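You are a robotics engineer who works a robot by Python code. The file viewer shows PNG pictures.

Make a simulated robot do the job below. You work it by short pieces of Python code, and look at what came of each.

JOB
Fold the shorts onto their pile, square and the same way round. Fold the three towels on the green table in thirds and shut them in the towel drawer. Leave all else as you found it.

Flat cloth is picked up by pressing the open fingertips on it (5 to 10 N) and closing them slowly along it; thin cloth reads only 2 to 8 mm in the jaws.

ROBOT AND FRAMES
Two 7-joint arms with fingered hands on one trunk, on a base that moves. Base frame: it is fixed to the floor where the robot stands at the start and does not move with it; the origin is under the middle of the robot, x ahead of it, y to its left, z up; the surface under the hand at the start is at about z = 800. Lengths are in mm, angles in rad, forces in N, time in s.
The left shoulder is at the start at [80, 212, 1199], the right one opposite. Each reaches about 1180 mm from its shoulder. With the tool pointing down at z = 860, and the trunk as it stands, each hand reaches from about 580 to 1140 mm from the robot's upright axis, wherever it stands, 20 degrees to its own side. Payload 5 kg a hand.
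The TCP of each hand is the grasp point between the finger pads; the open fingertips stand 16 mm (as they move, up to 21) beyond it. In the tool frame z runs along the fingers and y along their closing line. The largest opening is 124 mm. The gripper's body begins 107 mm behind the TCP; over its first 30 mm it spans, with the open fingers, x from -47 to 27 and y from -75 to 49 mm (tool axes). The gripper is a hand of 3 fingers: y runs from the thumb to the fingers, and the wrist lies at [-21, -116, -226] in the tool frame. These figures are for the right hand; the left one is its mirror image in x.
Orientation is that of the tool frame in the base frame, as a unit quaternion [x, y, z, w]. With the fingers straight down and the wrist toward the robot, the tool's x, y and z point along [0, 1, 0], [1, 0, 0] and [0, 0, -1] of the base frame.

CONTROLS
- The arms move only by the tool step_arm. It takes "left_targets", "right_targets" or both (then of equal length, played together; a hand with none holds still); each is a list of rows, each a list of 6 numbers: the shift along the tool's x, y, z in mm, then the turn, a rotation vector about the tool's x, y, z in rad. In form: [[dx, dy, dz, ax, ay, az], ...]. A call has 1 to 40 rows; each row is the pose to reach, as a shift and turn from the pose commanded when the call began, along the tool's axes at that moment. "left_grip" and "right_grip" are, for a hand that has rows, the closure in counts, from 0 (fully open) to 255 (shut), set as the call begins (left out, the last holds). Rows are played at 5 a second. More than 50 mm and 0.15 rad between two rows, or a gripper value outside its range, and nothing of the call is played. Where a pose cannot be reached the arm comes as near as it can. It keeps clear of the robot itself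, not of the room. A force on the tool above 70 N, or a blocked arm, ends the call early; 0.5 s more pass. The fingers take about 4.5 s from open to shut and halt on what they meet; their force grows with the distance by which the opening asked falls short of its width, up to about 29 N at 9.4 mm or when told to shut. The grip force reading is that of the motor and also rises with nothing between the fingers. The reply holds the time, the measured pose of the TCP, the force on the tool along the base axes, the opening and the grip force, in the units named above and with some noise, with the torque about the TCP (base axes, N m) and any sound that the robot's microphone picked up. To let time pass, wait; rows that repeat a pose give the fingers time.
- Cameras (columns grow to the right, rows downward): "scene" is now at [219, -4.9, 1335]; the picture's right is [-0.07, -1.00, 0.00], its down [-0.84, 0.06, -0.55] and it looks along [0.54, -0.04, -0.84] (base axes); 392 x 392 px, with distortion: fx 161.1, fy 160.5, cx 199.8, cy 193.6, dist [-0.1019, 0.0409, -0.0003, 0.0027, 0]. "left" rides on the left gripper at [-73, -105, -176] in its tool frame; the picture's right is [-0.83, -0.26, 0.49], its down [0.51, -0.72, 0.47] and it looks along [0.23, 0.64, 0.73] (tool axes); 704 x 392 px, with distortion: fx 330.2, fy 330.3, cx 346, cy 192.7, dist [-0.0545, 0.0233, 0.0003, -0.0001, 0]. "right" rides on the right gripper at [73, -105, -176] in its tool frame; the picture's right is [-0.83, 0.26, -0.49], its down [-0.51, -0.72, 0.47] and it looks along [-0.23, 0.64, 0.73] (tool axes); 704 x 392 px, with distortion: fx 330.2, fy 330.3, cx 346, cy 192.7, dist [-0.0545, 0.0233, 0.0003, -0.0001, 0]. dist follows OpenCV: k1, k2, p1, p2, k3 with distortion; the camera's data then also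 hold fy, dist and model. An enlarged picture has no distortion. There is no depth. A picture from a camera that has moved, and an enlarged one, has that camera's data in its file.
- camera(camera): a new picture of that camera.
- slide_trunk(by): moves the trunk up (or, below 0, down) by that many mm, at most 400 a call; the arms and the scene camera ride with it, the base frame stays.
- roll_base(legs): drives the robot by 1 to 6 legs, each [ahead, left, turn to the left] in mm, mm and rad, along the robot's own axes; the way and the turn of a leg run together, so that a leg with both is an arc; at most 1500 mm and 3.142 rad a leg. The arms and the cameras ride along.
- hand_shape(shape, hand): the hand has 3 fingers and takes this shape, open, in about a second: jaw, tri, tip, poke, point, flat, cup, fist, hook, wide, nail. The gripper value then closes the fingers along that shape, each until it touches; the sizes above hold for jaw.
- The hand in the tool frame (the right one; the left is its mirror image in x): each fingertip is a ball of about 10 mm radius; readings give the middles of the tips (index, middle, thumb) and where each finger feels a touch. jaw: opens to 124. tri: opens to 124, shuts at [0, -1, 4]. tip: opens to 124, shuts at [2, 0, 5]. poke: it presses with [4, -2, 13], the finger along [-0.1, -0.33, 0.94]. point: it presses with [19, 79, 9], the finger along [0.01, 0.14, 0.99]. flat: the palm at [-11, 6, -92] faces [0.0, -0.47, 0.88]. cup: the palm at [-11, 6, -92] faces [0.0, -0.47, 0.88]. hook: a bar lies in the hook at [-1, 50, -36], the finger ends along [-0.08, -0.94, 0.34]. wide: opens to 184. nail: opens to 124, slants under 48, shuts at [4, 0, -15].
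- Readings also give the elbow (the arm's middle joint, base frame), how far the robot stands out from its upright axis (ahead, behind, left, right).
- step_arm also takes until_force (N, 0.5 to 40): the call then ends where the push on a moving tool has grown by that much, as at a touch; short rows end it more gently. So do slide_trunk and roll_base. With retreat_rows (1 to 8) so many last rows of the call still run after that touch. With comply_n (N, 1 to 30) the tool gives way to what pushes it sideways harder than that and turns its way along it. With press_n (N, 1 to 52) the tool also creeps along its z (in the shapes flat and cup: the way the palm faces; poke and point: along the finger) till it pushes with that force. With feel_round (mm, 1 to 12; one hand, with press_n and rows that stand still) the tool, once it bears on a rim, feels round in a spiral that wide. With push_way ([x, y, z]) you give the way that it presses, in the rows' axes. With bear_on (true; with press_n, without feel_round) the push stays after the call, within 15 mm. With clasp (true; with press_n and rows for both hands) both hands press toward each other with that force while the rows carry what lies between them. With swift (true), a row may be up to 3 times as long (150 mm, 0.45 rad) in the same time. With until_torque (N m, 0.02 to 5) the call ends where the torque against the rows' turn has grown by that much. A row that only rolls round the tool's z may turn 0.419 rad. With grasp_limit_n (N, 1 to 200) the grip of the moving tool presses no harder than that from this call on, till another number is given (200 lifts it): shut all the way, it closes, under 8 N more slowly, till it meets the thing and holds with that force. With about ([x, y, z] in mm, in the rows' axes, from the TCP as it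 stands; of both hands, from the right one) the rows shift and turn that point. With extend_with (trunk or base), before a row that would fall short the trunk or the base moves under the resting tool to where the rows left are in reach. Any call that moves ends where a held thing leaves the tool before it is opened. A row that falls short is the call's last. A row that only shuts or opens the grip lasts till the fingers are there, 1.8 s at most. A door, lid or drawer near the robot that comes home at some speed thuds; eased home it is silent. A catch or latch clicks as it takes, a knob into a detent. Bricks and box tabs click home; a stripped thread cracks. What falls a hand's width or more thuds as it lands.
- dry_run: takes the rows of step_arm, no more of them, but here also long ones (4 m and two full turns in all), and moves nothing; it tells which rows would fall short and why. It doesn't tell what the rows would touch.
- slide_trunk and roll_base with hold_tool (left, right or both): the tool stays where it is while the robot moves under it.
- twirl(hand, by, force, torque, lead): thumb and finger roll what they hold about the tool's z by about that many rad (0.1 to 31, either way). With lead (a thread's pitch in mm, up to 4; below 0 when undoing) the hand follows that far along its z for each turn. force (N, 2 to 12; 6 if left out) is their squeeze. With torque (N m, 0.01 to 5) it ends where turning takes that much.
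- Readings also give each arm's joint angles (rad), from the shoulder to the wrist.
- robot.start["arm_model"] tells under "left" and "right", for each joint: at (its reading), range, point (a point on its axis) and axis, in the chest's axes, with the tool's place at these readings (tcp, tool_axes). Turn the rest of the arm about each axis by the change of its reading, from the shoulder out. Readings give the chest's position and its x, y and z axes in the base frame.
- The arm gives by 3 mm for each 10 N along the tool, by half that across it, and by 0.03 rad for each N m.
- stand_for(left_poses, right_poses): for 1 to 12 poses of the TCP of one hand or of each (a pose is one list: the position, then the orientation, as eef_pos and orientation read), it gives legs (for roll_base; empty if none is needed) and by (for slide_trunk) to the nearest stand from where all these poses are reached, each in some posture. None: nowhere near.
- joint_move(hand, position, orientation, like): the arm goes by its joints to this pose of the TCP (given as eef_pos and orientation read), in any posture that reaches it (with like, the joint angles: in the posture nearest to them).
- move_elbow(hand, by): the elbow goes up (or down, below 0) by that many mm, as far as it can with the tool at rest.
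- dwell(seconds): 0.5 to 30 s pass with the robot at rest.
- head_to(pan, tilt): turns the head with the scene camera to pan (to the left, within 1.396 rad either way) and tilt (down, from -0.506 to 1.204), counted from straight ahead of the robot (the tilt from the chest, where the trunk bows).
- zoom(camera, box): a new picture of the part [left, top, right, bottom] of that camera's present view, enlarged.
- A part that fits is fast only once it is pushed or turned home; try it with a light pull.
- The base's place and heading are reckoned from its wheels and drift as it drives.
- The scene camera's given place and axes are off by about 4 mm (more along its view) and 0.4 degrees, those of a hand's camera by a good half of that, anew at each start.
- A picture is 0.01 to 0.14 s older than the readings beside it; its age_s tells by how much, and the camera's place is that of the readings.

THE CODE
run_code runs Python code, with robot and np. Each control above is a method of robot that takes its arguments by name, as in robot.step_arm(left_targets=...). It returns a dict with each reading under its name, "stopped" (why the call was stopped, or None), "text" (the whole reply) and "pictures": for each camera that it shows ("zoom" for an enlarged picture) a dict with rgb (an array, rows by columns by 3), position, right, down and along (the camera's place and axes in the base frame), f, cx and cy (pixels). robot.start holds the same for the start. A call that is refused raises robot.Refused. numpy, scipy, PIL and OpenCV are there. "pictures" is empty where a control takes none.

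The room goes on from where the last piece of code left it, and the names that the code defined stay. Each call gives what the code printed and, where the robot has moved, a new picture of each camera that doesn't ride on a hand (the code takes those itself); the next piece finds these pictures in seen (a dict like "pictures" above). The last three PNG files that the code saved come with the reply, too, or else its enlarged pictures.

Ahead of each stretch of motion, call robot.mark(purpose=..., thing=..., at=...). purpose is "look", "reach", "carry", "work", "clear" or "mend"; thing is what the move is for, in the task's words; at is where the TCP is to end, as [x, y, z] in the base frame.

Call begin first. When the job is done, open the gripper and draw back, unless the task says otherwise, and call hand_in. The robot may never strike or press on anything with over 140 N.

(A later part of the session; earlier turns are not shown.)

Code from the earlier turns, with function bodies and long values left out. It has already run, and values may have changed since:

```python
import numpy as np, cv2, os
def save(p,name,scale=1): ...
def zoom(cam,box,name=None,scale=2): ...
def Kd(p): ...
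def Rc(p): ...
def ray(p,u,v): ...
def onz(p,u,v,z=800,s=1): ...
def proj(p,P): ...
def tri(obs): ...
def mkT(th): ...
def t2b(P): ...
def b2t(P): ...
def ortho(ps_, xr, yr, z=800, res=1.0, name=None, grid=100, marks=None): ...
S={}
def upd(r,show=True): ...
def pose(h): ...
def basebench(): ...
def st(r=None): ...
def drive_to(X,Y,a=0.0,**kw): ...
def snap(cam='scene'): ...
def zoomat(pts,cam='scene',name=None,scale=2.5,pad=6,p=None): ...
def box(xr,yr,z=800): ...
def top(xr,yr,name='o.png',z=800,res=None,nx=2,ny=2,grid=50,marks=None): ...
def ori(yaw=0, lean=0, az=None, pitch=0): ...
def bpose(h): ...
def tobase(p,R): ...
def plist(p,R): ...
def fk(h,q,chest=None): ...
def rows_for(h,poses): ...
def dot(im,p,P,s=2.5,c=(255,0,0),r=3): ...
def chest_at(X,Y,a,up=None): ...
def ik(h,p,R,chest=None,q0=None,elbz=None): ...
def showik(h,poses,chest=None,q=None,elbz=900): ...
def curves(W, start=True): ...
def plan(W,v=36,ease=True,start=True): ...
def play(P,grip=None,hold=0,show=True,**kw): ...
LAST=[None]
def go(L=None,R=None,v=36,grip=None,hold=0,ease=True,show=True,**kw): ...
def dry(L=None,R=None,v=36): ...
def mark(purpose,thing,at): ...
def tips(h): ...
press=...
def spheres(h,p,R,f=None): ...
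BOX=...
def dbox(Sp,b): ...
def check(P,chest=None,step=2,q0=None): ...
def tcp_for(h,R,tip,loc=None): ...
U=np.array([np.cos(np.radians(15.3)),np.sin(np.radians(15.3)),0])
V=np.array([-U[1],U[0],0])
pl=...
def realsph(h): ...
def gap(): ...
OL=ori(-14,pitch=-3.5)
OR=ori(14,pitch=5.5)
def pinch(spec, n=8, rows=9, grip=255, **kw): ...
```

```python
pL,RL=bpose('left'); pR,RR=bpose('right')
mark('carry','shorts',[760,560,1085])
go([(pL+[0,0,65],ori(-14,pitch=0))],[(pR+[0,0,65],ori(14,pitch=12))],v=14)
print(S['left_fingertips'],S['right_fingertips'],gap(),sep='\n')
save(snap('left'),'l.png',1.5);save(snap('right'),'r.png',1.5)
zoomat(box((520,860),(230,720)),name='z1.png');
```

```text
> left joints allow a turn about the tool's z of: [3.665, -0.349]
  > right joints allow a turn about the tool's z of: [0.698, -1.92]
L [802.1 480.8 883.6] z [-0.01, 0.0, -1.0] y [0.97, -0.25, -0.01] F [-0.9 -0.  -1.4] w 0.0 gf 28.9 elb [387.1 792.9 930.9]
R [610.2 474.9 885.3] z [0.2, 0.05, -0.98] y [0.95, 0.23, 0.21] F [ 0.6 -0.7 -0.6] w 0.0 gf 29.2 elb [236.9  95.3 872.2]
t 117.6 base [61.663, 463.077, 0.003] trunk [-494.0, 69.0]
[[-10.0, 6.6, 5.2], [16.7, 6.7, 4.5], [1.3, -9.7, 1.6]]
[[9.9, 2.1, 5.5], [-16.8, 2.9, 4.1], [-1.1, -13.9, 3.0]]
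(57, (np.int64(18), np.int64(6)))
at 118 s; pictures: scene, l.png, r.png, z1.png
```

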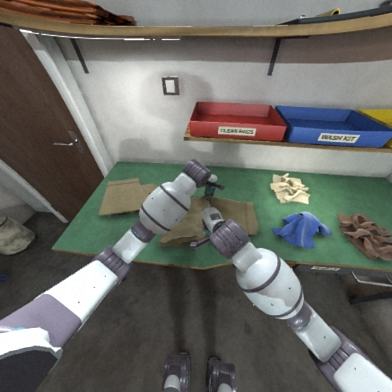

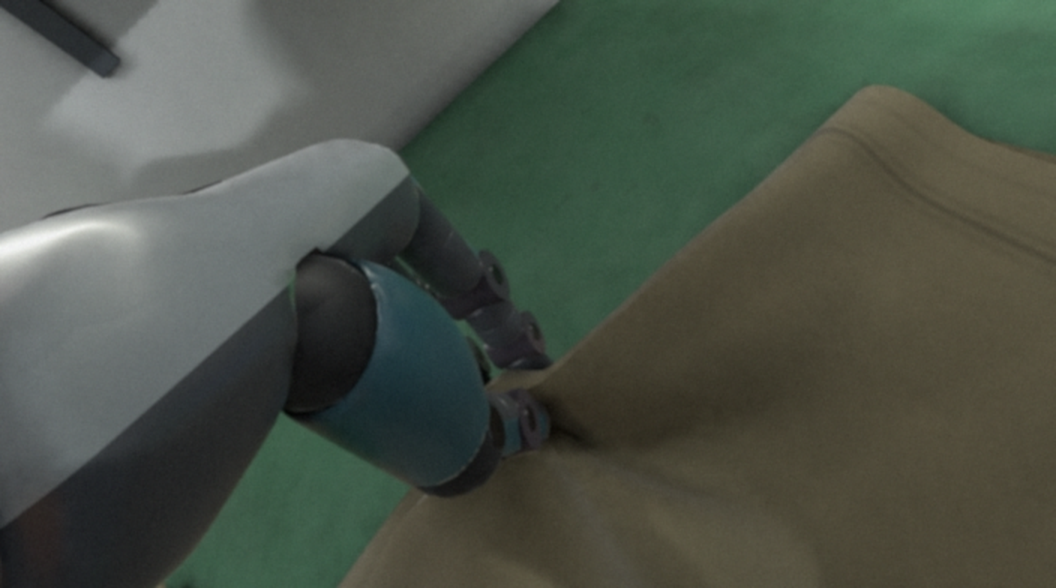

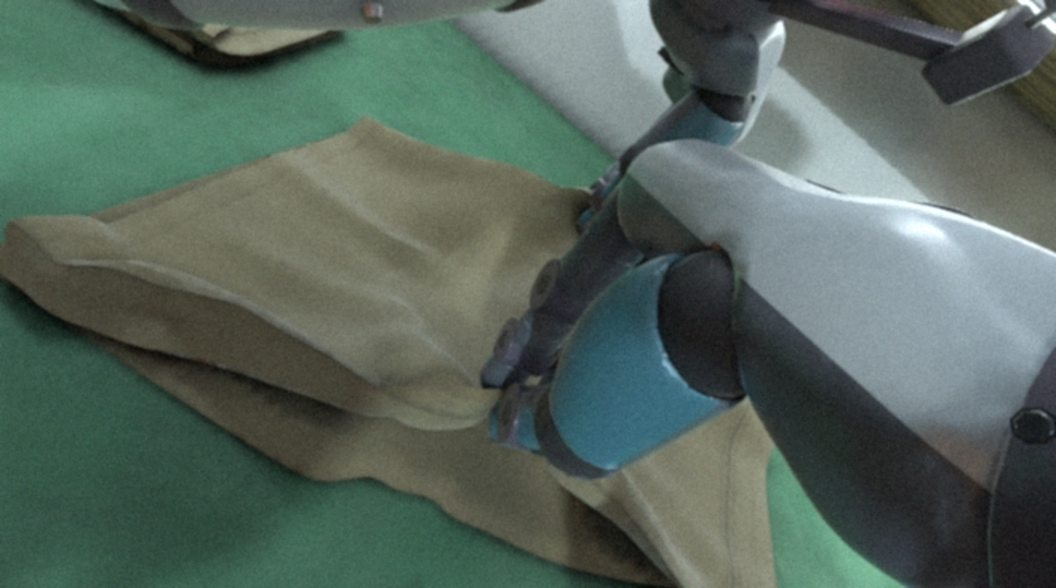

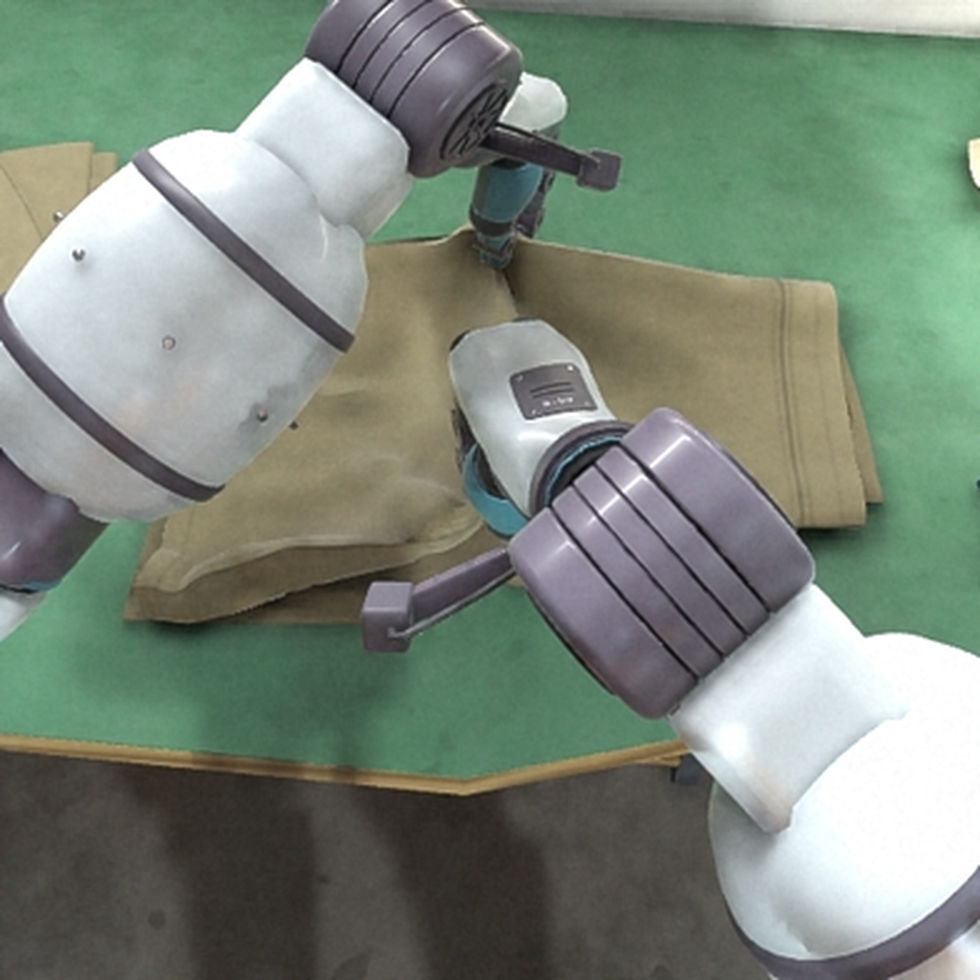

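```python
mark('mend','shorts',[604,472,838])
OL=ori(-14,pitch=-3); OR=ori(10,pitch=3)
go([([803,481,832],OL)],[([606,473,836],OR)],v=14,show=False)
go(None,[([604,472,840],OR)],v=2,hold=9,grip=112)
print(tips('right'),S['right_torque'])
pr=snap('right');save(pr,'r.png',1.5)
ortho([pr],(500,700),(380,580),z=808,res=0.3,name='o.png',grid=25,marks=tips('right'))
zoomat(box((520,860),(230,720)),name='z1.png');
```

```text
> right joints allow a turn about the tool's z of: [0.524, -1.745]
L [803.2 480.9 832.3] z [-0.05, 0.01, -1.0] y [0.97, -0.24, -0.05] F [0.2 0.4 0.2] w 0.0 gf 29.2 elb [377.3 786.2 921.9]
R [603.4 471.4 839.3] z [0.05, 0.01, -1.0] y [0.98, 0.17, 0.05] F [ 0.1 -0.5 -0.1] w 70.1 gf 0.0 elb [236.6 111.8 866. ]
t 122.2 base [61.663, 463.077, 0.003] trunk [-494.0, 69.0]
[[647.3 488.3 836.1]
 [648.9 463.5 836.4]
 [558.5 463.5 832.9]] [0.05, 0.06, 0.06]
at 122 s; pictures: scene, r.png, o.png, z1.png
```

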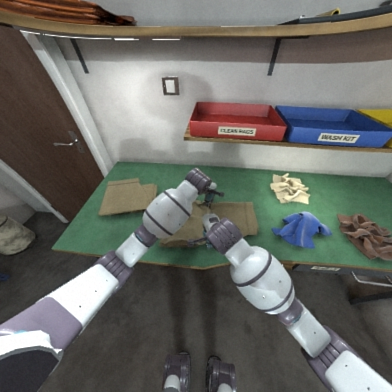

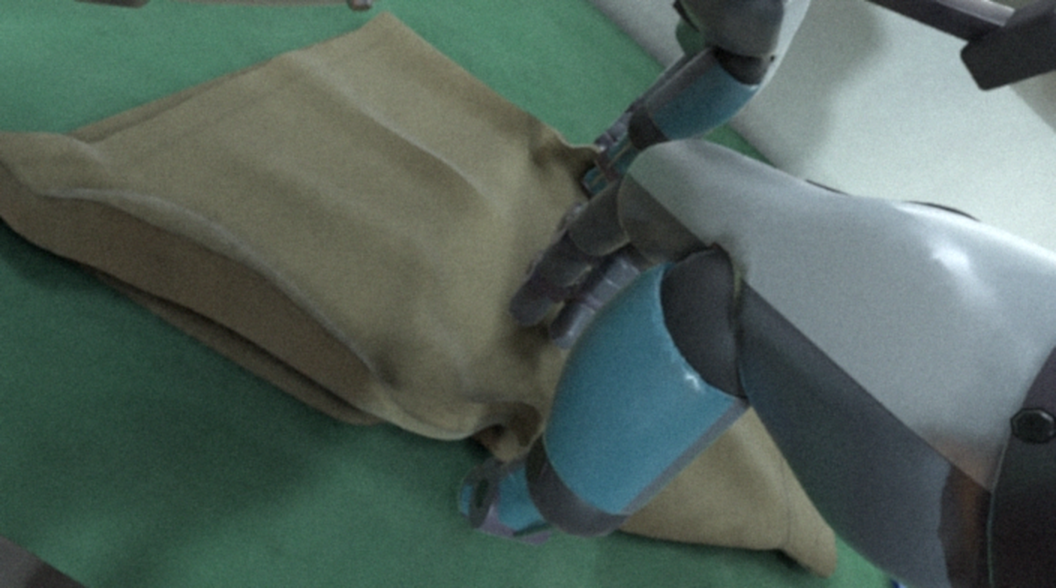

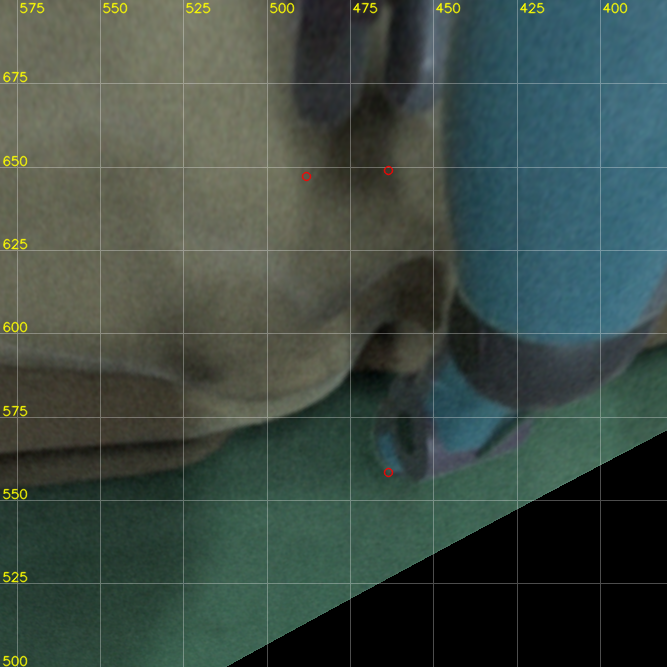

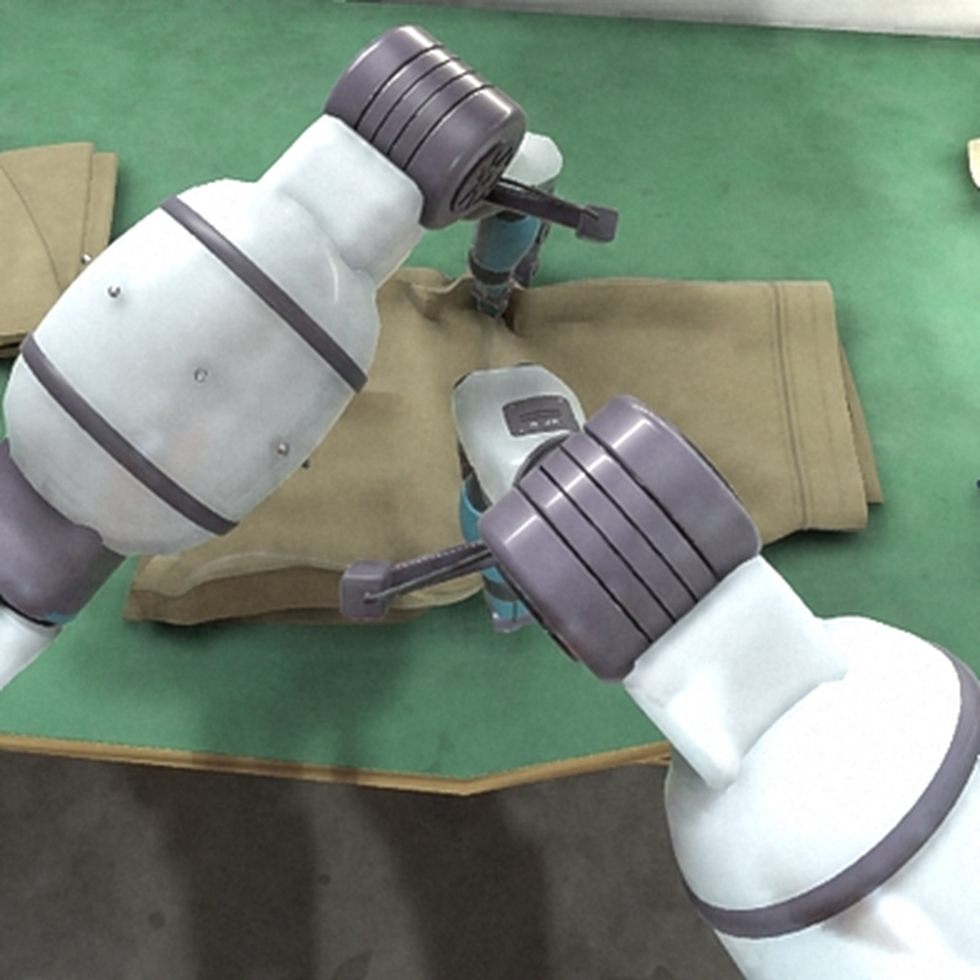

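```python
def share(h,tare=None):
    p,R=bpose(h); F=b2t(S[h+'_wrist_force']); T=b2t(S[h+'_torque'])
    if tare is not None: F=F-tare[0]; T=T-tare[1]
    Ft=R.inv().apply(F); Tt=R.inv().apply(T)*1000
    ft=np.array(S[h+'_fingertips']); yf=ft[:2,1].mean(); yt=ft[2,1]
    N=-Ft[2]; M=-(Tt[0]+15*Ft[1])   # sum of y_i*N_i
    Nf=(M-yt*N)/(yf-yt); print(h,'N %.1f fingers %.1f thumb %.1f Fy %.1f'%(N,Nf,N-Nf,Ft[1])); return Nf,N-Nf
def tare(h): return b2t(S[h+'_wrist_force']),b2t(S[h+'_torque'])
tR=tare('right')
OR=ori(10,pitch=2.2)
go(None,[([617,472,834],OR),([618,472,826],OR)],v=12,show=False)
r=press(['right'],9,8)
share('right',tR); print(tips('right'),gap())
pr=snap('right');save(pr,'r.png',1.5)
```

```text
> right joints allow a turn about the tool's z of: [0.349, -1.571]
L [802.4 481.  832.2] z [-0.05, 0.01, -1.0] y [0.97, -0.24, -0.05] F [ 0.6  0.4 -0.2] w 0.0 gf 29.5 elb [377.5 786.3 921.9]
R [618.2 472.2 820.5] z [0.04, 0.01, -1.0] y [0.98, 0.18, 0.04] F [-1.  -1.3  9.6] w 69.8 gf 0.0 elb [240.3 114.9 866. ]
t 125.2 base [61.663, 463.077, 0.003] trunk [-494.0, 69.0]
right N 9.7 fingers 7.3 thumb 2.5 Fy -0.8
[[660.7 488.  818. ]
 [664.5 463.8 817.5]
 [572.3 463.5 815.6]] (26, (np.int64(18), np.int64(15)))
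at 125 s; pictures: scene, r.png
```

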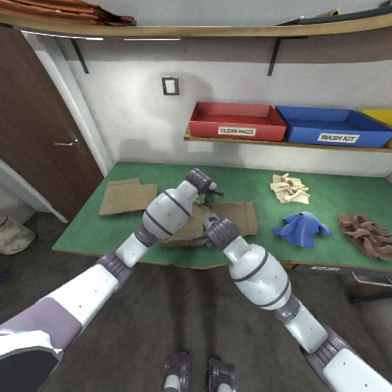

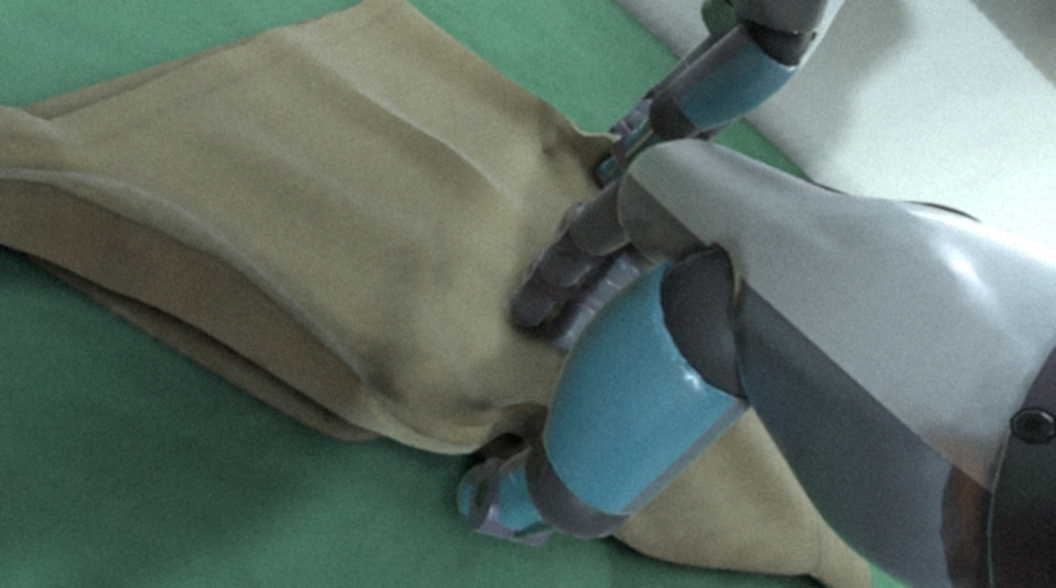

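```python
upd(robot.move_elbow(hand='left',by=60),False); print(gap())
r=pinch(dict(right=(16,1.2)),9,8,grip=180)
share('right',tR); print(tips('right'),gap())
save(snap('right'),'r.png',1.5)
```

```text
(59, (np.int64(18), np.int64(15)))
  > right joints allow a turn about the tool's z of: [0.524, -1.571]
L [802.8 480.4 832.1] z [-0.05, 0.02, -1.0] y [0.97, -0.24, -0.05] F [-0.   0.1  0.2] w 0.0 gf 28.6 elb [417.9 851.3 981. ]
R [635.3 475.5 820. ] z [0.06, 0.01, -1.0] y [0.98, 0.18, 0.07] F [ 1.5 -0.8  9.3] w 25.7 gf 1.9 elb [246.3 118.6 867. ]
t 128.5 base [61.663, 463.077, 0.003] trunk [-494.0, 69.0]
right N 9.3 fingers 9.3 thumb 0.0 Fy 1.9
[[649.6 487.8 818.4]
 [659.7 464.  817.8]
 [617.3 473.1 816.9]] (50, (np.int64(18), np.int64(15)))
at 129 s; pictures: scene, r.png
```

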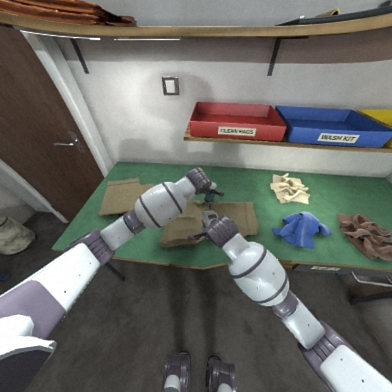

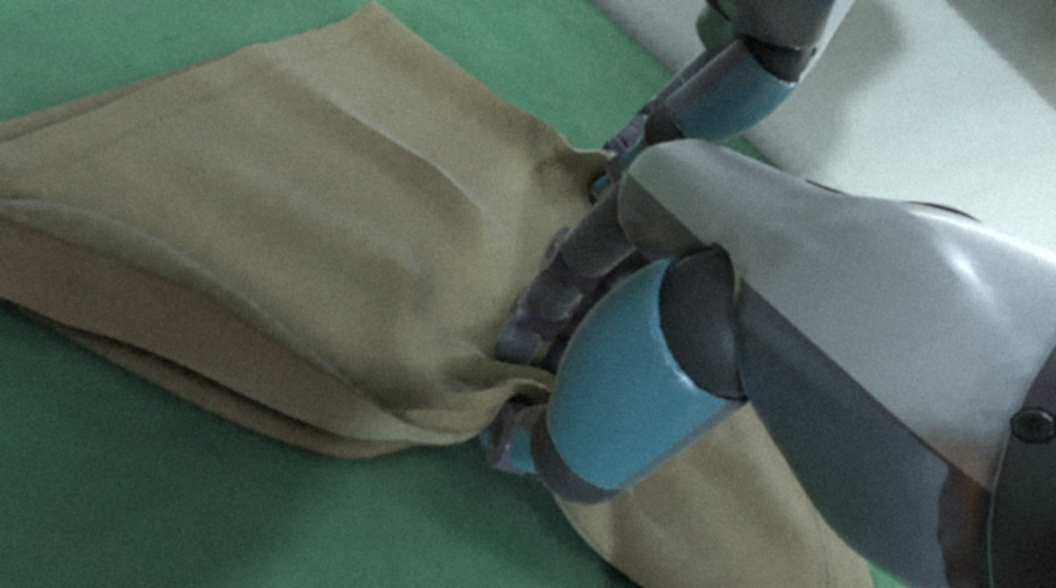

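```python
r=pinch(dict(right=(0,3)),9,4,grip=180)
share('right',tR); print(tips('right'))
r=pinch(dict(right=(11,3.5)),9,7,grip=255)
share('right',tR); print(S['right_fingertips'],tips('right'),gap())
pL,RL=bpose('left'); pR,RR=bpose('right')
mark('carry','shorts',[760,560,1085])
go([(pL+[0,0,55],ori(-14,pitch=0))],[(pR+[0,0,66],ori(12,pitch=12))],v=14)
print(S['left_fingertips'],S['right_fingertips'],gap(),sep='\n')
save(snap('right'),'r.png',1.5)
zoomat(box((520,860),(230,720)),name='z1.png');
```

```text
> right joints allow a turn about the tool's z of: [0.524, -1.571]
L [802.7 480.4 832.2] z [-0.05, 0.01, -1.0] y [0.97, -0.24, -0.05] F [-0.1 -0.3 -0.5] w 0.0 gf 29.2 elb [417.9 851.3 981. ]
R [634.5 475.5 821. ] z [0.11, 0.02, -0.99] y [0.98, 0.18, 0.11] F [-0.  -1.2 10.3] w 24.8 gf 0.3 elb [239.1 114.  866. ]
t 129.7 base [61.663, 463.077, 0.003] trunk [-494.0, 69.0]
right N 10.4 fingers 0.4 thumb 10.0 Fy 0.9
[[652.  488.1 819.5]
 [659.1 464.6 819. ]
 [613.7 472.1 815.7]]
  > right joints allow a turn about the tool's z of: [0.698, -1.571]
L [802.3 480.7 832.7] z [-0.05, 0.01, -1.0] y [0.97, -0.24, -0.05] F [-0.2  0.3  0.5] w 0.0 gf 29.5 elb [417.9 851.3 981. ]
R [642.7 478.7 820.5] z [0.17, 0.03, -0.99] y [0.97, 0.18, 0.17] F [-5.5 -0.1 10.7] w 9.9 gf 28.9 elb [232.2 111.7 864.9]
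t 131.6 base [61.705, 463.168, 0.003] trunk [-494.0, 69.0]
right N 11.6 fingers 4.1 thumb 7.5 Fy -3.6
[[6.8, 11.0, 4.3], [-15.8, 11.9, 3.2], [0.1, -13.0, 1.5]] [[652.8 487.5 818.1]
 [657.6 465.4 819.4]
 [630.3 476.6 816.8]] (49, (np.int64(12), np.int64(5)))
  > left joints allow a turn about the tool's z of: [3.665, -0.698]
  > right joints allow a turn about the tool's z of: [0.698, -1.745]
L [802.9 481.5 886.8] z [-0.01, 0.0, -1.0] y [0.97, -0.24, -0.01] F [-0.8  0.2 -0.8] w 0.0 gf 28.7 elb [428. 861. 996.]
R [645.5 477.  881. ] z [0.2, 0.04, -0.98] y [0.96, 0.2, 0.21] F [ 0.3 -0.9 -1.2] w 3.4 gf 29.1 elb [253.2 114.2 870.1]
t 133.3 base [61.663, 463.077, 0.003] trunk [-494.0, 69.0]
[[-10.0, 6.6, 5.2], [17.2, 4.9, 4.8], [0.6, -10.8, 1.9]]
[[11.3, 8.7, 4.7], [-14.5, 10.9, 5.6], [0.8, -12.9, 3.0]]
(47, (np.int64(15), np.int64(8)))
at 133 s; pictures: scene, r.png, z1.png
```

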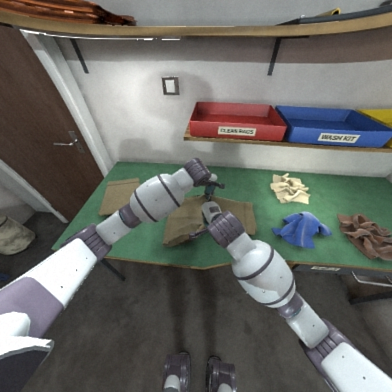

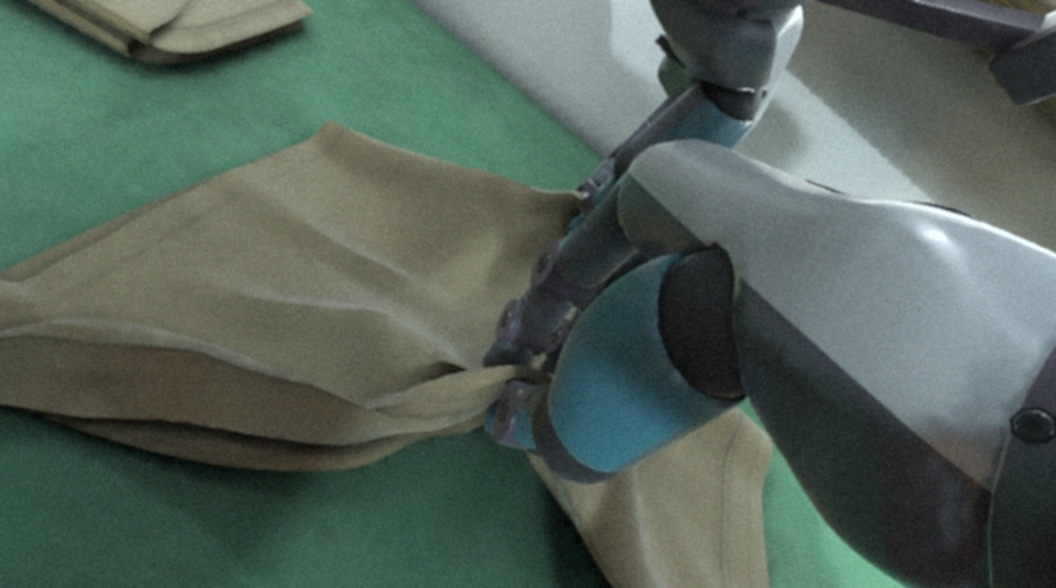

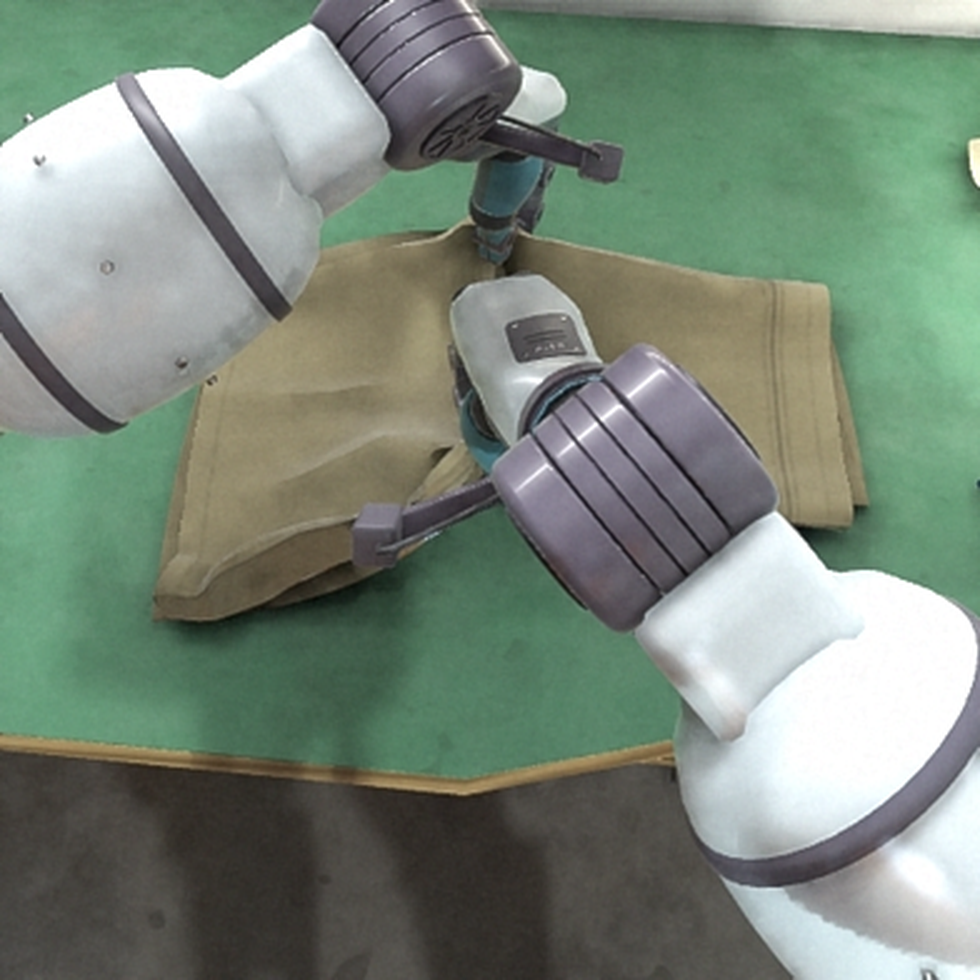

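```python
SEP=158
def pair(cL,ang,z,yl,yr,lean,az=None):
    a=np.radians(ang); d=np.array([np.cos(a),np.sin(a),0]); p=np.array([cL[0],cL[1],z],float)
    if az is None: az=ang-90
    return (p,ori(ang+yl,lean,az)),(p-SEP*d,ori(ang+yr,lean,az))
def seq(ws): 
    a=[pair(*w) for w in ws]; return [x[0] for x in a],[x[1] for x in a]
L,R=seq([((798,500),8,970,-18,16,14,-10),((785,560),30,1060,-22,22,24,-20),((765,620),50,1105,-26,24,32,-20)])
P=plan(dict(left=L,right=R),v=26); check(P); dry(L,R,26)
fL=np.array([695,1019,0.])
ch=chest_at(100,520,42)
def ws(s,z,lean,yl=-24,yr=14): 
    c=fL+s*U; return ((c[0],c[1]),105.3,z,yl,yr,lean)
L2,R2=seq([((495,1085),92,1105,-26,24,32,22),ws(255,1100,42),ws(200,1030,42),ws(100,925,38),ws(0,855,30,-16,12)])
P2=plan(dict(left=L2,right=R2),v=26,start=False); check(P2,ch)
```

```text
left ik err 0.0 margin 0.23 end elbow [359.6 927.  979.9]
right ik err 0.0 margin 0.17 end elbow [ 467.6   87.7 1031.7]
   arms apart -17
dry 17 rows: every row is in reach
left ik err 0.0 margin 0.20 end elbow [148.2 897.7 891.2]
right ik err 0.0 margin 0.21 end elbow [613.6 317.6 974.9]
   ('left', 'table') (50, 'row', 40, 'sph', 11)
   ('left', 'table2') (50, 'row', 40, 'sph', 11)
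   ('right', 'shelf') (-8, 'row', 22, 'sph', 18)
   ('right', 'table') (52, 'row', 40, 'sph', 2)
   ('right', 'table2') (52, 'row', 40, 'sph', 2)
   arms apart -8
at 133 s; pictures: scene
```

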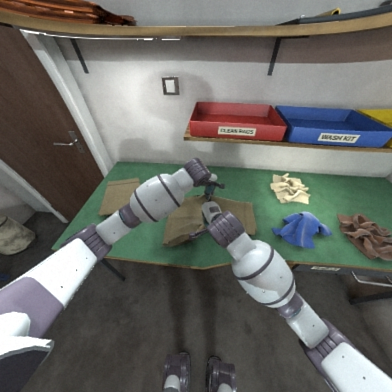

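```python
def pair(cL,ang,z,yl,yr,lean,az=None,pl=0,pr=0,sep=None):
    a=np.radians(ang); d=np.array([np.cos(a),np.sin(a),0]); p=np.array([cL[0],cL[1],z],float)
    if az is None: az=ang-90
    return (p,ori(ang+yl,lean,az,pitch=pl)),(p-(sep or SEP)*d,ori(ang+yr,lean,az,pitch=pr))
def evalpair(a,b,ch=None,q0=None):
    out={}; Sp={}
    for h,(p,R) in(('left',a),('right',b)):
        q,f,e,m=ik(h,p,R,ch,None if q0 is None else q0[h],900); Sp[h]=spheres(h,p,R,f); out[h]=(round(e,1),round(m.min(),2),int(m.argmin())+1,round(min(dbox(Sp[h],BOX[k]).min() for k in('shelf','upshelf','wall'))),np.round(f['pts'][3]).tolist())
    a,b=Sp['left'],Sp['right']; D=np.linalg.norm(a[:,None,:3]-b[None,:,:3],axis=2)-a[:,None,3]-b[None,:,3]
    return out,round(D.min()),tuple(map(int,np.unravel_index(D.argmin(),D.shape)))
print('lift')
for w in [((798,500),8,970,-18,16,10,-60,0,20),((785,560),30,1060,-22,16,20,-60,0,30),((765,620),50,1105,-26,14,28,-40,0,32),((790,560),25,1105,-22,16,15,-40,5,35)]:
    print(w,evalpair(*pair(*w)))
for b in[(100,520,42),(60,640,32),(40,700,25)]:
    ch=chest_at(*b); print(b)
    for s,z,lean,yl,yr,pl_,pr_ in[(255,1095,55,-24,0,0,20),(170,1000,50,-24,0,0,20),(0,855,35,-20,10,0,20),(0,845,15,-20,10,0,15)]:
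        c=fL+s*U; print('  ',s,evalpair(*pair(c[:2],105.3,z,yl,yr,lean,None,pl_,pr_),ch))
```

```text
lift
((798, 500), 8, 970, -18, 16, 10, -60, 0, 20) ({'left': (np.float64(0.0), np.float64(0.58), 4, 78, [414.0, 892.0, 1002.0]), 'right': (np.float64(0.0), np.float64(0.16), 4, 224, [295.0, 78.0, 900.0])}, 39, (15, 7))
((785, 560), 30, 1060, -22, 16, 20, -60, 0, 30) ({'left': (np.float64(0.0), np.float64(0.42), 4, 51, [398.0, 911.0, 1001.0]), 'right': (np.float64(0.0), np.float64(0.11), 4, 200, [354.0, 18.0, 967.0])}, 54, (15, 7))
((765, 620), 50, 1105, -26, 14, 28, -40, 0, 32) ({'left': (np.float64(0.0), np.float64(0.27), 4, 79, [369.0, 914.0, 977.0]), 'right': (np.float64(0.0), np.float64(0.19), 4, 189, [385.0, 8.0, 999.0])}, 55, (15, 7))
((790, 560), 25, 1105, -22, 16, 15, -40, 5, 35) ({'left': (np.float64(0.0), np.float64(0.38), 4, 45, [422.0, 913.0, 1026.0]), 'right': (np.float64(0.1), np.float64(0.06), 4, 203, [338.0, 13.0, 959.0])}, 28, (15, 7))
(100, 520, 42)
   255 ({'left': (np.float64(0.0), np.float64(0.36), 2, 211, [325.0, 947.0, 1050.0]), 'right': (np.float64(0.1), np.float64(0.97), 2, -18, [661.0, 407.0, 1019.0])}, 48, (15, 7))
   170 ({'left': (np.float64(0.0), np.float64(0.45), 2, 293, [252.0, 939.0, 971.0]), 'right': (np.float64(0.1), np.float64(0.81), 4, 40, [634.0, 330.0, 994.0])}, 48, (15, 7))
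   0 ({'left': (np.float64(0.0), np.float64(0.58), 6, 351, [124.0, 928.0, 898.0]), 'right': (np.float64(0.1), np.float64(0.64), 4, 143, [591.0, 262.0, 970.0])}, 48, (15, 7))
   0 ({'left': (np.float64(0.0), np.float64(0.32), 6, 330, [185.0, 949.0, 935.0]), 'right': (np.float64(0.0), np.float64(0.78), 4, 116, [564.0, 338.0, 927.0])}, 42, (15, 8))
(60, 640, 32)
   255 ({'left': (np.float64(0.0), np.float64(0.41), 2, 211, [341.0, 1040.0, 1042.0]), 'right': (np.float64(0.1), np.float64(0.84), 2, 13, [588.0, 489.0, 1009.0])}, 48, (15, 7))
   170 ({'left': (np.float64(0.0), np.float64(0.48), 2, 293, [271.0, 1038.0, 967.0]), 'right': (np.float64(0.1), np.float64(0.88), 4, 48, [539.0, 415.0, 963.0])}, 48, (15, 7))
   0 ({'left': (np.float64(0.0), np.float64(0.38), 6, 351, [152.0, 1036.0, 896.0]), 'right': (np.float64(0.1), np.float64(0.68), 4, 143, [481.0, 322.0, 945.0])}, 48, (15, 7))
   0 ({'left': (np.float64(0.0), np.float64(0.19), 6, 330, [205.0, 999.0, 905.0]), 'right': (np.float64(0.1), np.float64(0.67), 6, 116, [488.0, 396.0, 925.0])}, 42, (15, 8))
(40, 700, 25)
   255 ({'left': (np.float64(0.0), np.float64(0.46), 2, 211, [356.0, 1085.0, 1039.0]), 'right': (np.float64(0.1), np.float64(0.77), 2, 28, [558.0, 525.0, 1021.0])}, 48, (15, 7))
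   170 ({'left': (np.float64(0.0), np.float64(0.51), 6, 293, [289.0, 1085.0, 967.0]), 'right': (np.float64(0.1), np.float64(0.86), 2, 48, [501.0, 461.0, 964.0])}, 48, (15, 7))
   0 ({'left': (np.float64(0.0), np.float64(0.28), 6, 351, [176.0, 1085.0, 896.0]), 'right': (np.float64(0.1), np.float64(0.75), 4, 143, [431.0, 365.0, 938.0])}, 48, (15, 7))
   0 ({'left': (np.float64(0.0), np.float64(0.18), 6, 330, [210.0, 985.0, 883.0]), 'right': (np.float64(0.1), np.float64(0.64), 6, 116, [458.0, 422.0, 937.0])}, 42, (15, 8))
at 133 s; pictures: none, as the robot has not moved
```

```python
L,R=seq([((796,500),8,970,-18,16,10,-60,0,20),((778,560),28,1055,-22,16,20,-60,0,28),((760,630),52,1105,-26,12,30,-40,0,30)])
P=plan(dict(left=L,right=R),v=24); check(P)
if dry(L,R,24):
    mark('carry','shorts',[760,630,1105])
    play(P); print(gap())
    save(snap('left'),'l.png',1.5);save(snap('right'),'r.png',1.5)
    zoomat(box((520,860),(330,760))+[[760,630,1130]],name='z1.png');
```

```text
left ik err 0.0 margin 0.25 end elbow [358.4 941.7 990.8]
right ik err 0.1 margin 0.10 end elbow [ 404.3    3.  1021.5]
   ('left', 'shelf') (58, 'row', 8, 'sph', 6)
   arms apart 39
dry 17 rows: every row is in reach
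  > left joints allow a turn about the tool's z of: [4.538, -0.524]
  > right joints allow a turn about the tool's z of: [2.618, -2.443]
L [ 759.2  630.  1103.5] z [0.39, -0.32, -0.86] y [0.86, 0.47, 0.21] F [-0.8 -0.2 -1.2] w 0.0 gf 29.0 elb [356.1 944.3 990.9]
R [ 662.6  507.  1104.6] z [0.56, 0.16, -0.81] y [0.21, 0.92, 0.33] F [-0.1 -0.6 -2.9] w 0.0 gf 29.4 elb [ 405.6    1.9 1025.1]
t 137.1 base [61.663, 463.077, 0.003] trunk [-494.0, 69.0]
(54, (np.int64(15), np.int64(7)))
at 138 s; pictures: scene, l.png, r.png, z1.png
```

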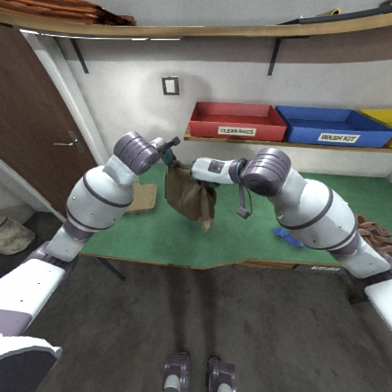

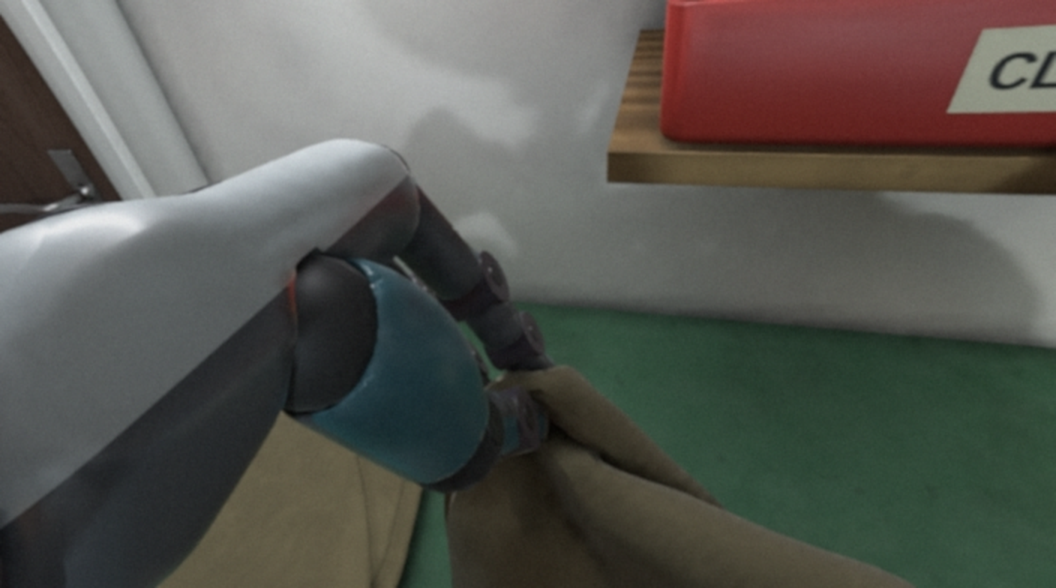

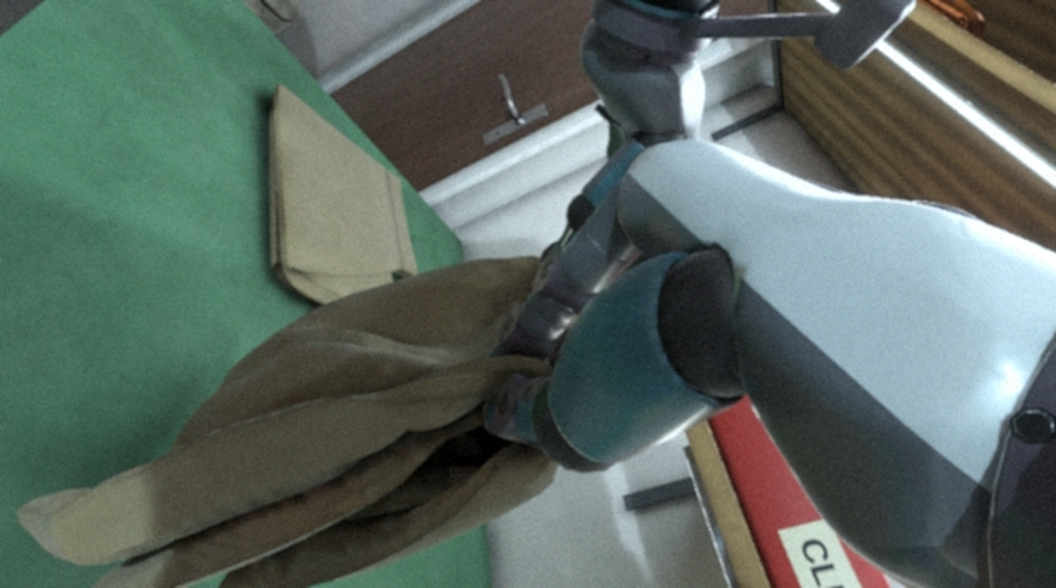

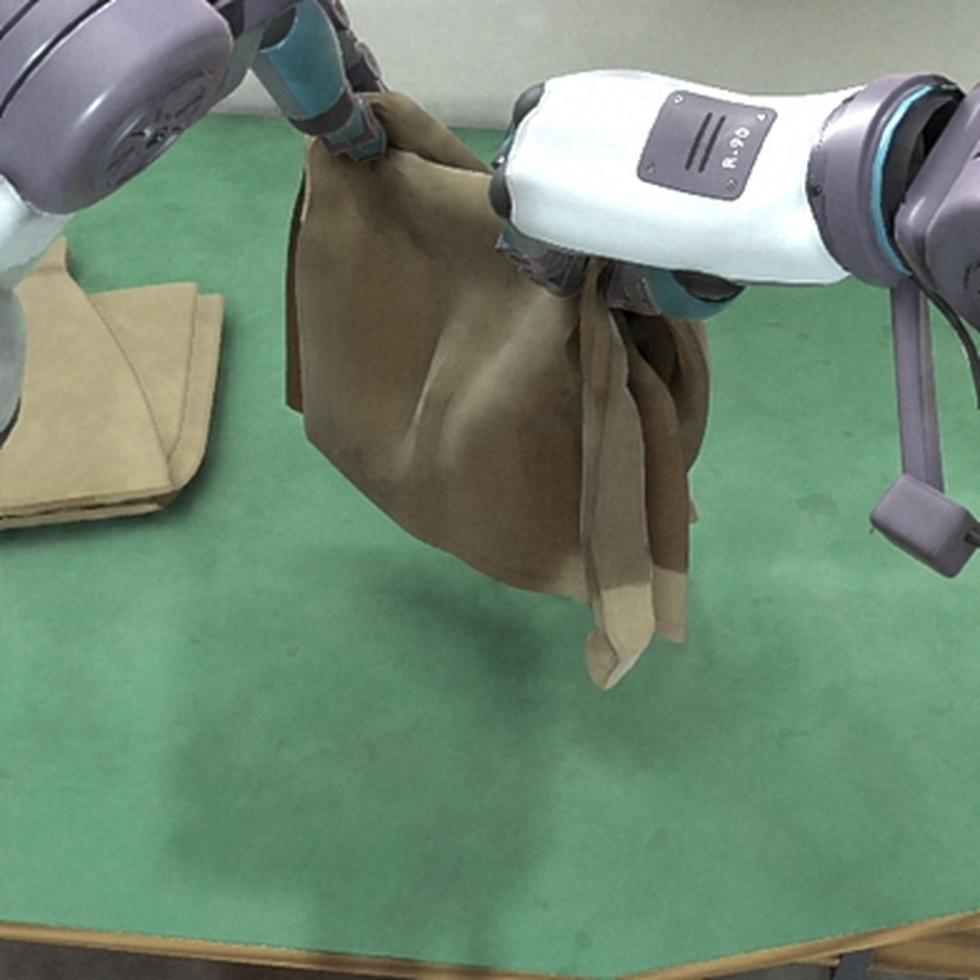

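```python
mark('carry','shorts',[695,1019,855])
drive_to(35,720,np.radians(24))
T=top((600,1100),(700,1220),z=822,nx=1,ny=1,name='o.png')
save(snap('right'),'r.png',1.5)
```

```text
leg [ 27.9 258.7] 0.416
L [ 602.1 1159.4 1103.6] z [0.49, -0.13, -0.86] y [0.58, 0.79, 0.21] F [-0.3 -0.1 -1.3] w 0.0 gf 29.2 elb [ 105.3 1276.5  992. ]
R [ 565.5 1006.4 1105. ] z [0.44, 0.38, -0.81] y [-0.19, 0.92, 0.33] F [ 0.3 -0.3 -2.9] w 0.0 gf 29.2 elb [ 542.4  439.6 1025. ]
t 141.4 base [33.025, 713.997, 0.429] trunk [-494.0, 69.0]
at 143 s; pictures: scene, o.png, r.png
```

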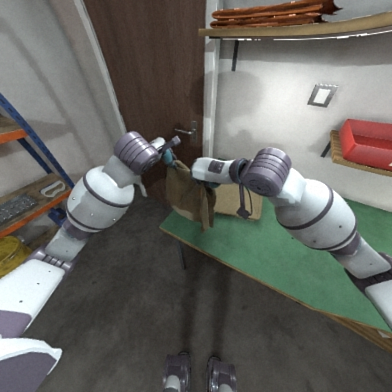

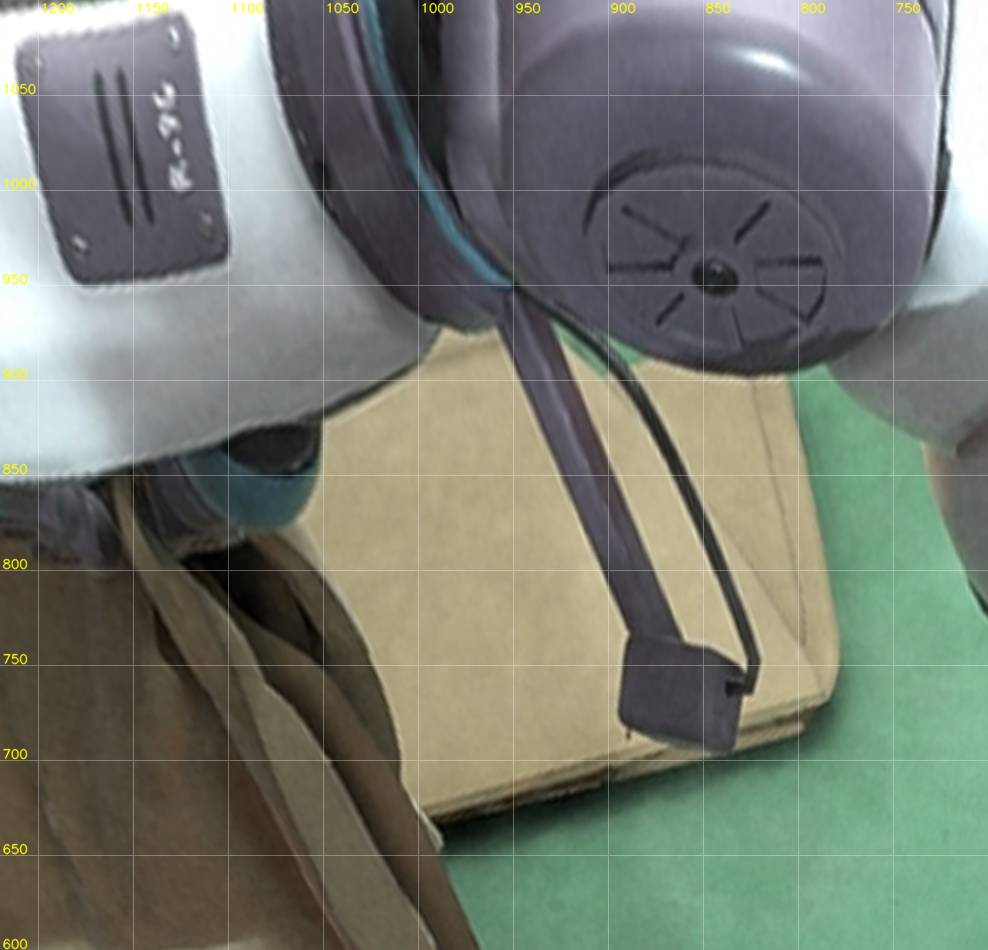

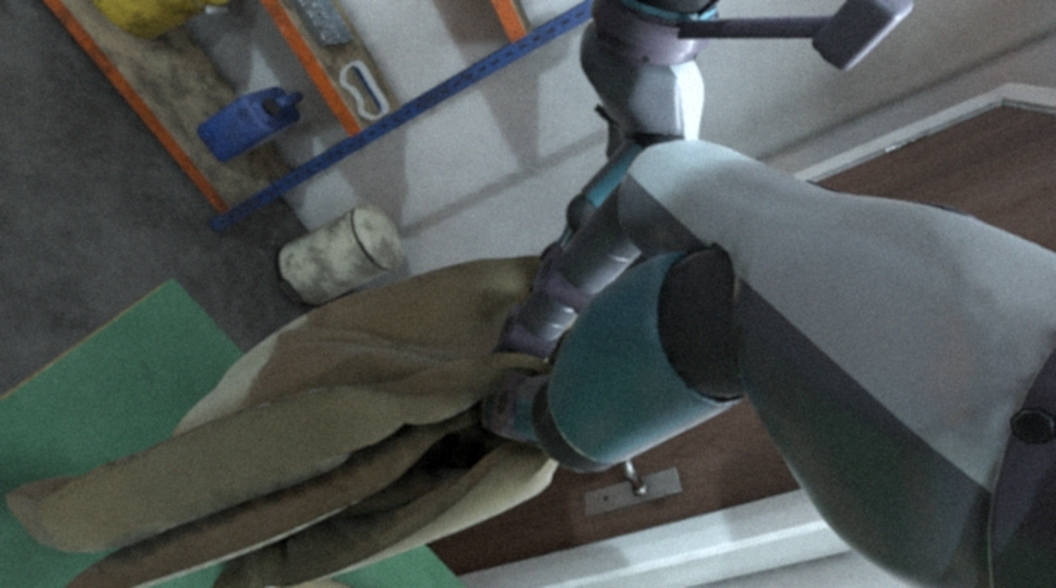

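```python
fL=np.array([692,1023,0.])
def wp(s,z,lean,yl=-24,yr=0,pl_=0,pr_=20,lat=0):
    c=fL+s*U+lat*V; return (c[:2],105.3,z,yl,yr,lean,None,pl_,pr_)
L,R=seq([((760,1110),94,1110,-25,4,42,8,0,24),wp(250,1100,52,-24,-6,0,16)])
P=plan(dict(left=L,right=R),v=26); check(P)
ok=dry(L,R,26)
```

```text
left ik err 0.0 margin 0.26 end elbow [ 358.1 1081.8 1032.7]
right ik err 0.0 margin 0.20 end elbow [ 580.1  432.9 1087.1]
   ('right', 'shelf') (29, 'row', 17, 'sph', 18)
   arms apart 43
dry 18 rows: every row is in reach
at 144 s; pictures: scene
```

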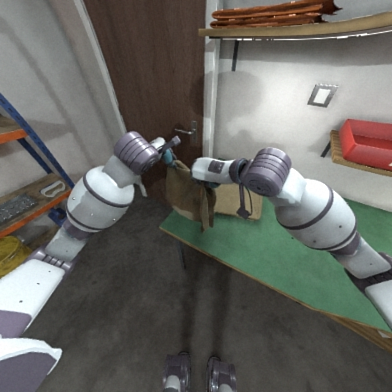

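```python
def clearnow():
    out={}
    for h in('left','right'):
        Sp=realsph(h)
        for k,b in BOX.items():
            d=dbox(Sp,b)
            if k.startswith('table'): d[:2]=999
            if d.min()<130: out[h[0]+'-'+k]=(round(d.min()),int(d.argmin()))
    return out
mark('carry','shorts',[695,1019,855])
play({h:P[h][:13] for h in P}); print(clearnow())
P2={h:P[h][13:] for h in P}; check(P2,step=1)
```

```text
> left joints allow a turn about the tool's z of: [6.283, -1.571]
  > right joints allow a turn about the tool's z of: [1.571, -2.269]
L [ 843.1 1096.2 1107.8] z [0.72, 0.15, -0.68] y [0.12, 0.94, 0.33] F [-0.1 -1.4 -0.4] w 0.0 gf 28.9 elb [ 301.7 1126.4  996.1]
R [ 870.7  942.  1107.4] z [0.61, 0.48, -0.63] y [-0.4, 0.87, 0.27] F [ 0.1  0.  -3.3] w 0.0 gf 28.9 elb [ 564.5  382.2 1092. ]
t 147.1 base [32.892, 713.948, 0.429] trunk [-494.0, 69.0]
{'r-shelf': (90, 18)}
left ik err 0.0 margin 0.41 end elbow [ 357.1 1077.2 1031. ]
right ik err 0.0 margin 0.86 end elbow [ 581.3  428.8 1094. ]
   ('right', 'shelf') (28, 'row', 4, 'sph', 18)
   arms apart 44
at 147 s; pictures: scene
```

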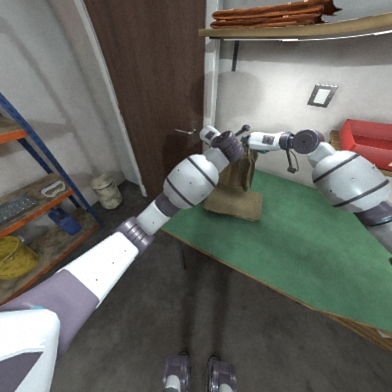

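```python
play(P2); print(clearnow())
zh=zoomat(box((660,1000),(760,1130))+[[950,1000,1130]],name='z1.png')
pr=snap('right'); save(pr,'r.png',1.5); pl=snap('left'); save(pl,'l.png',1.5)
```

```text
> left joints allow a turn about the tool's z of: [6.283, -1.745]
  > right joints allow a turn about the tool's z of: [1.396, -2.094]
L [ 933.8 1089.1 1099.7] z [0.76, 0.21, -0.62] y [0.01, 0.95, 0.32] F [ 0.4 -2.  -0.5] w 0.0 gf 28.6 elb [ 358.3 1079.7 1032.2]
R [ 975.9  936.4 1099.4] z [0.67, 0.47, -0.57] y [-0.41, 0.88, 0.25] F [ 0.3  0.6 -3.6] w 0.0 gf 28.9 elb [ 582.   430.3 1093.1]
t 151.7 base [33.025, 713.997, 0.429] trunk [-494.0, 69.0]
{'r-shelf': (26, 18)}
at 153 s; pictures: scene, z1.png, r.png, l.png
```

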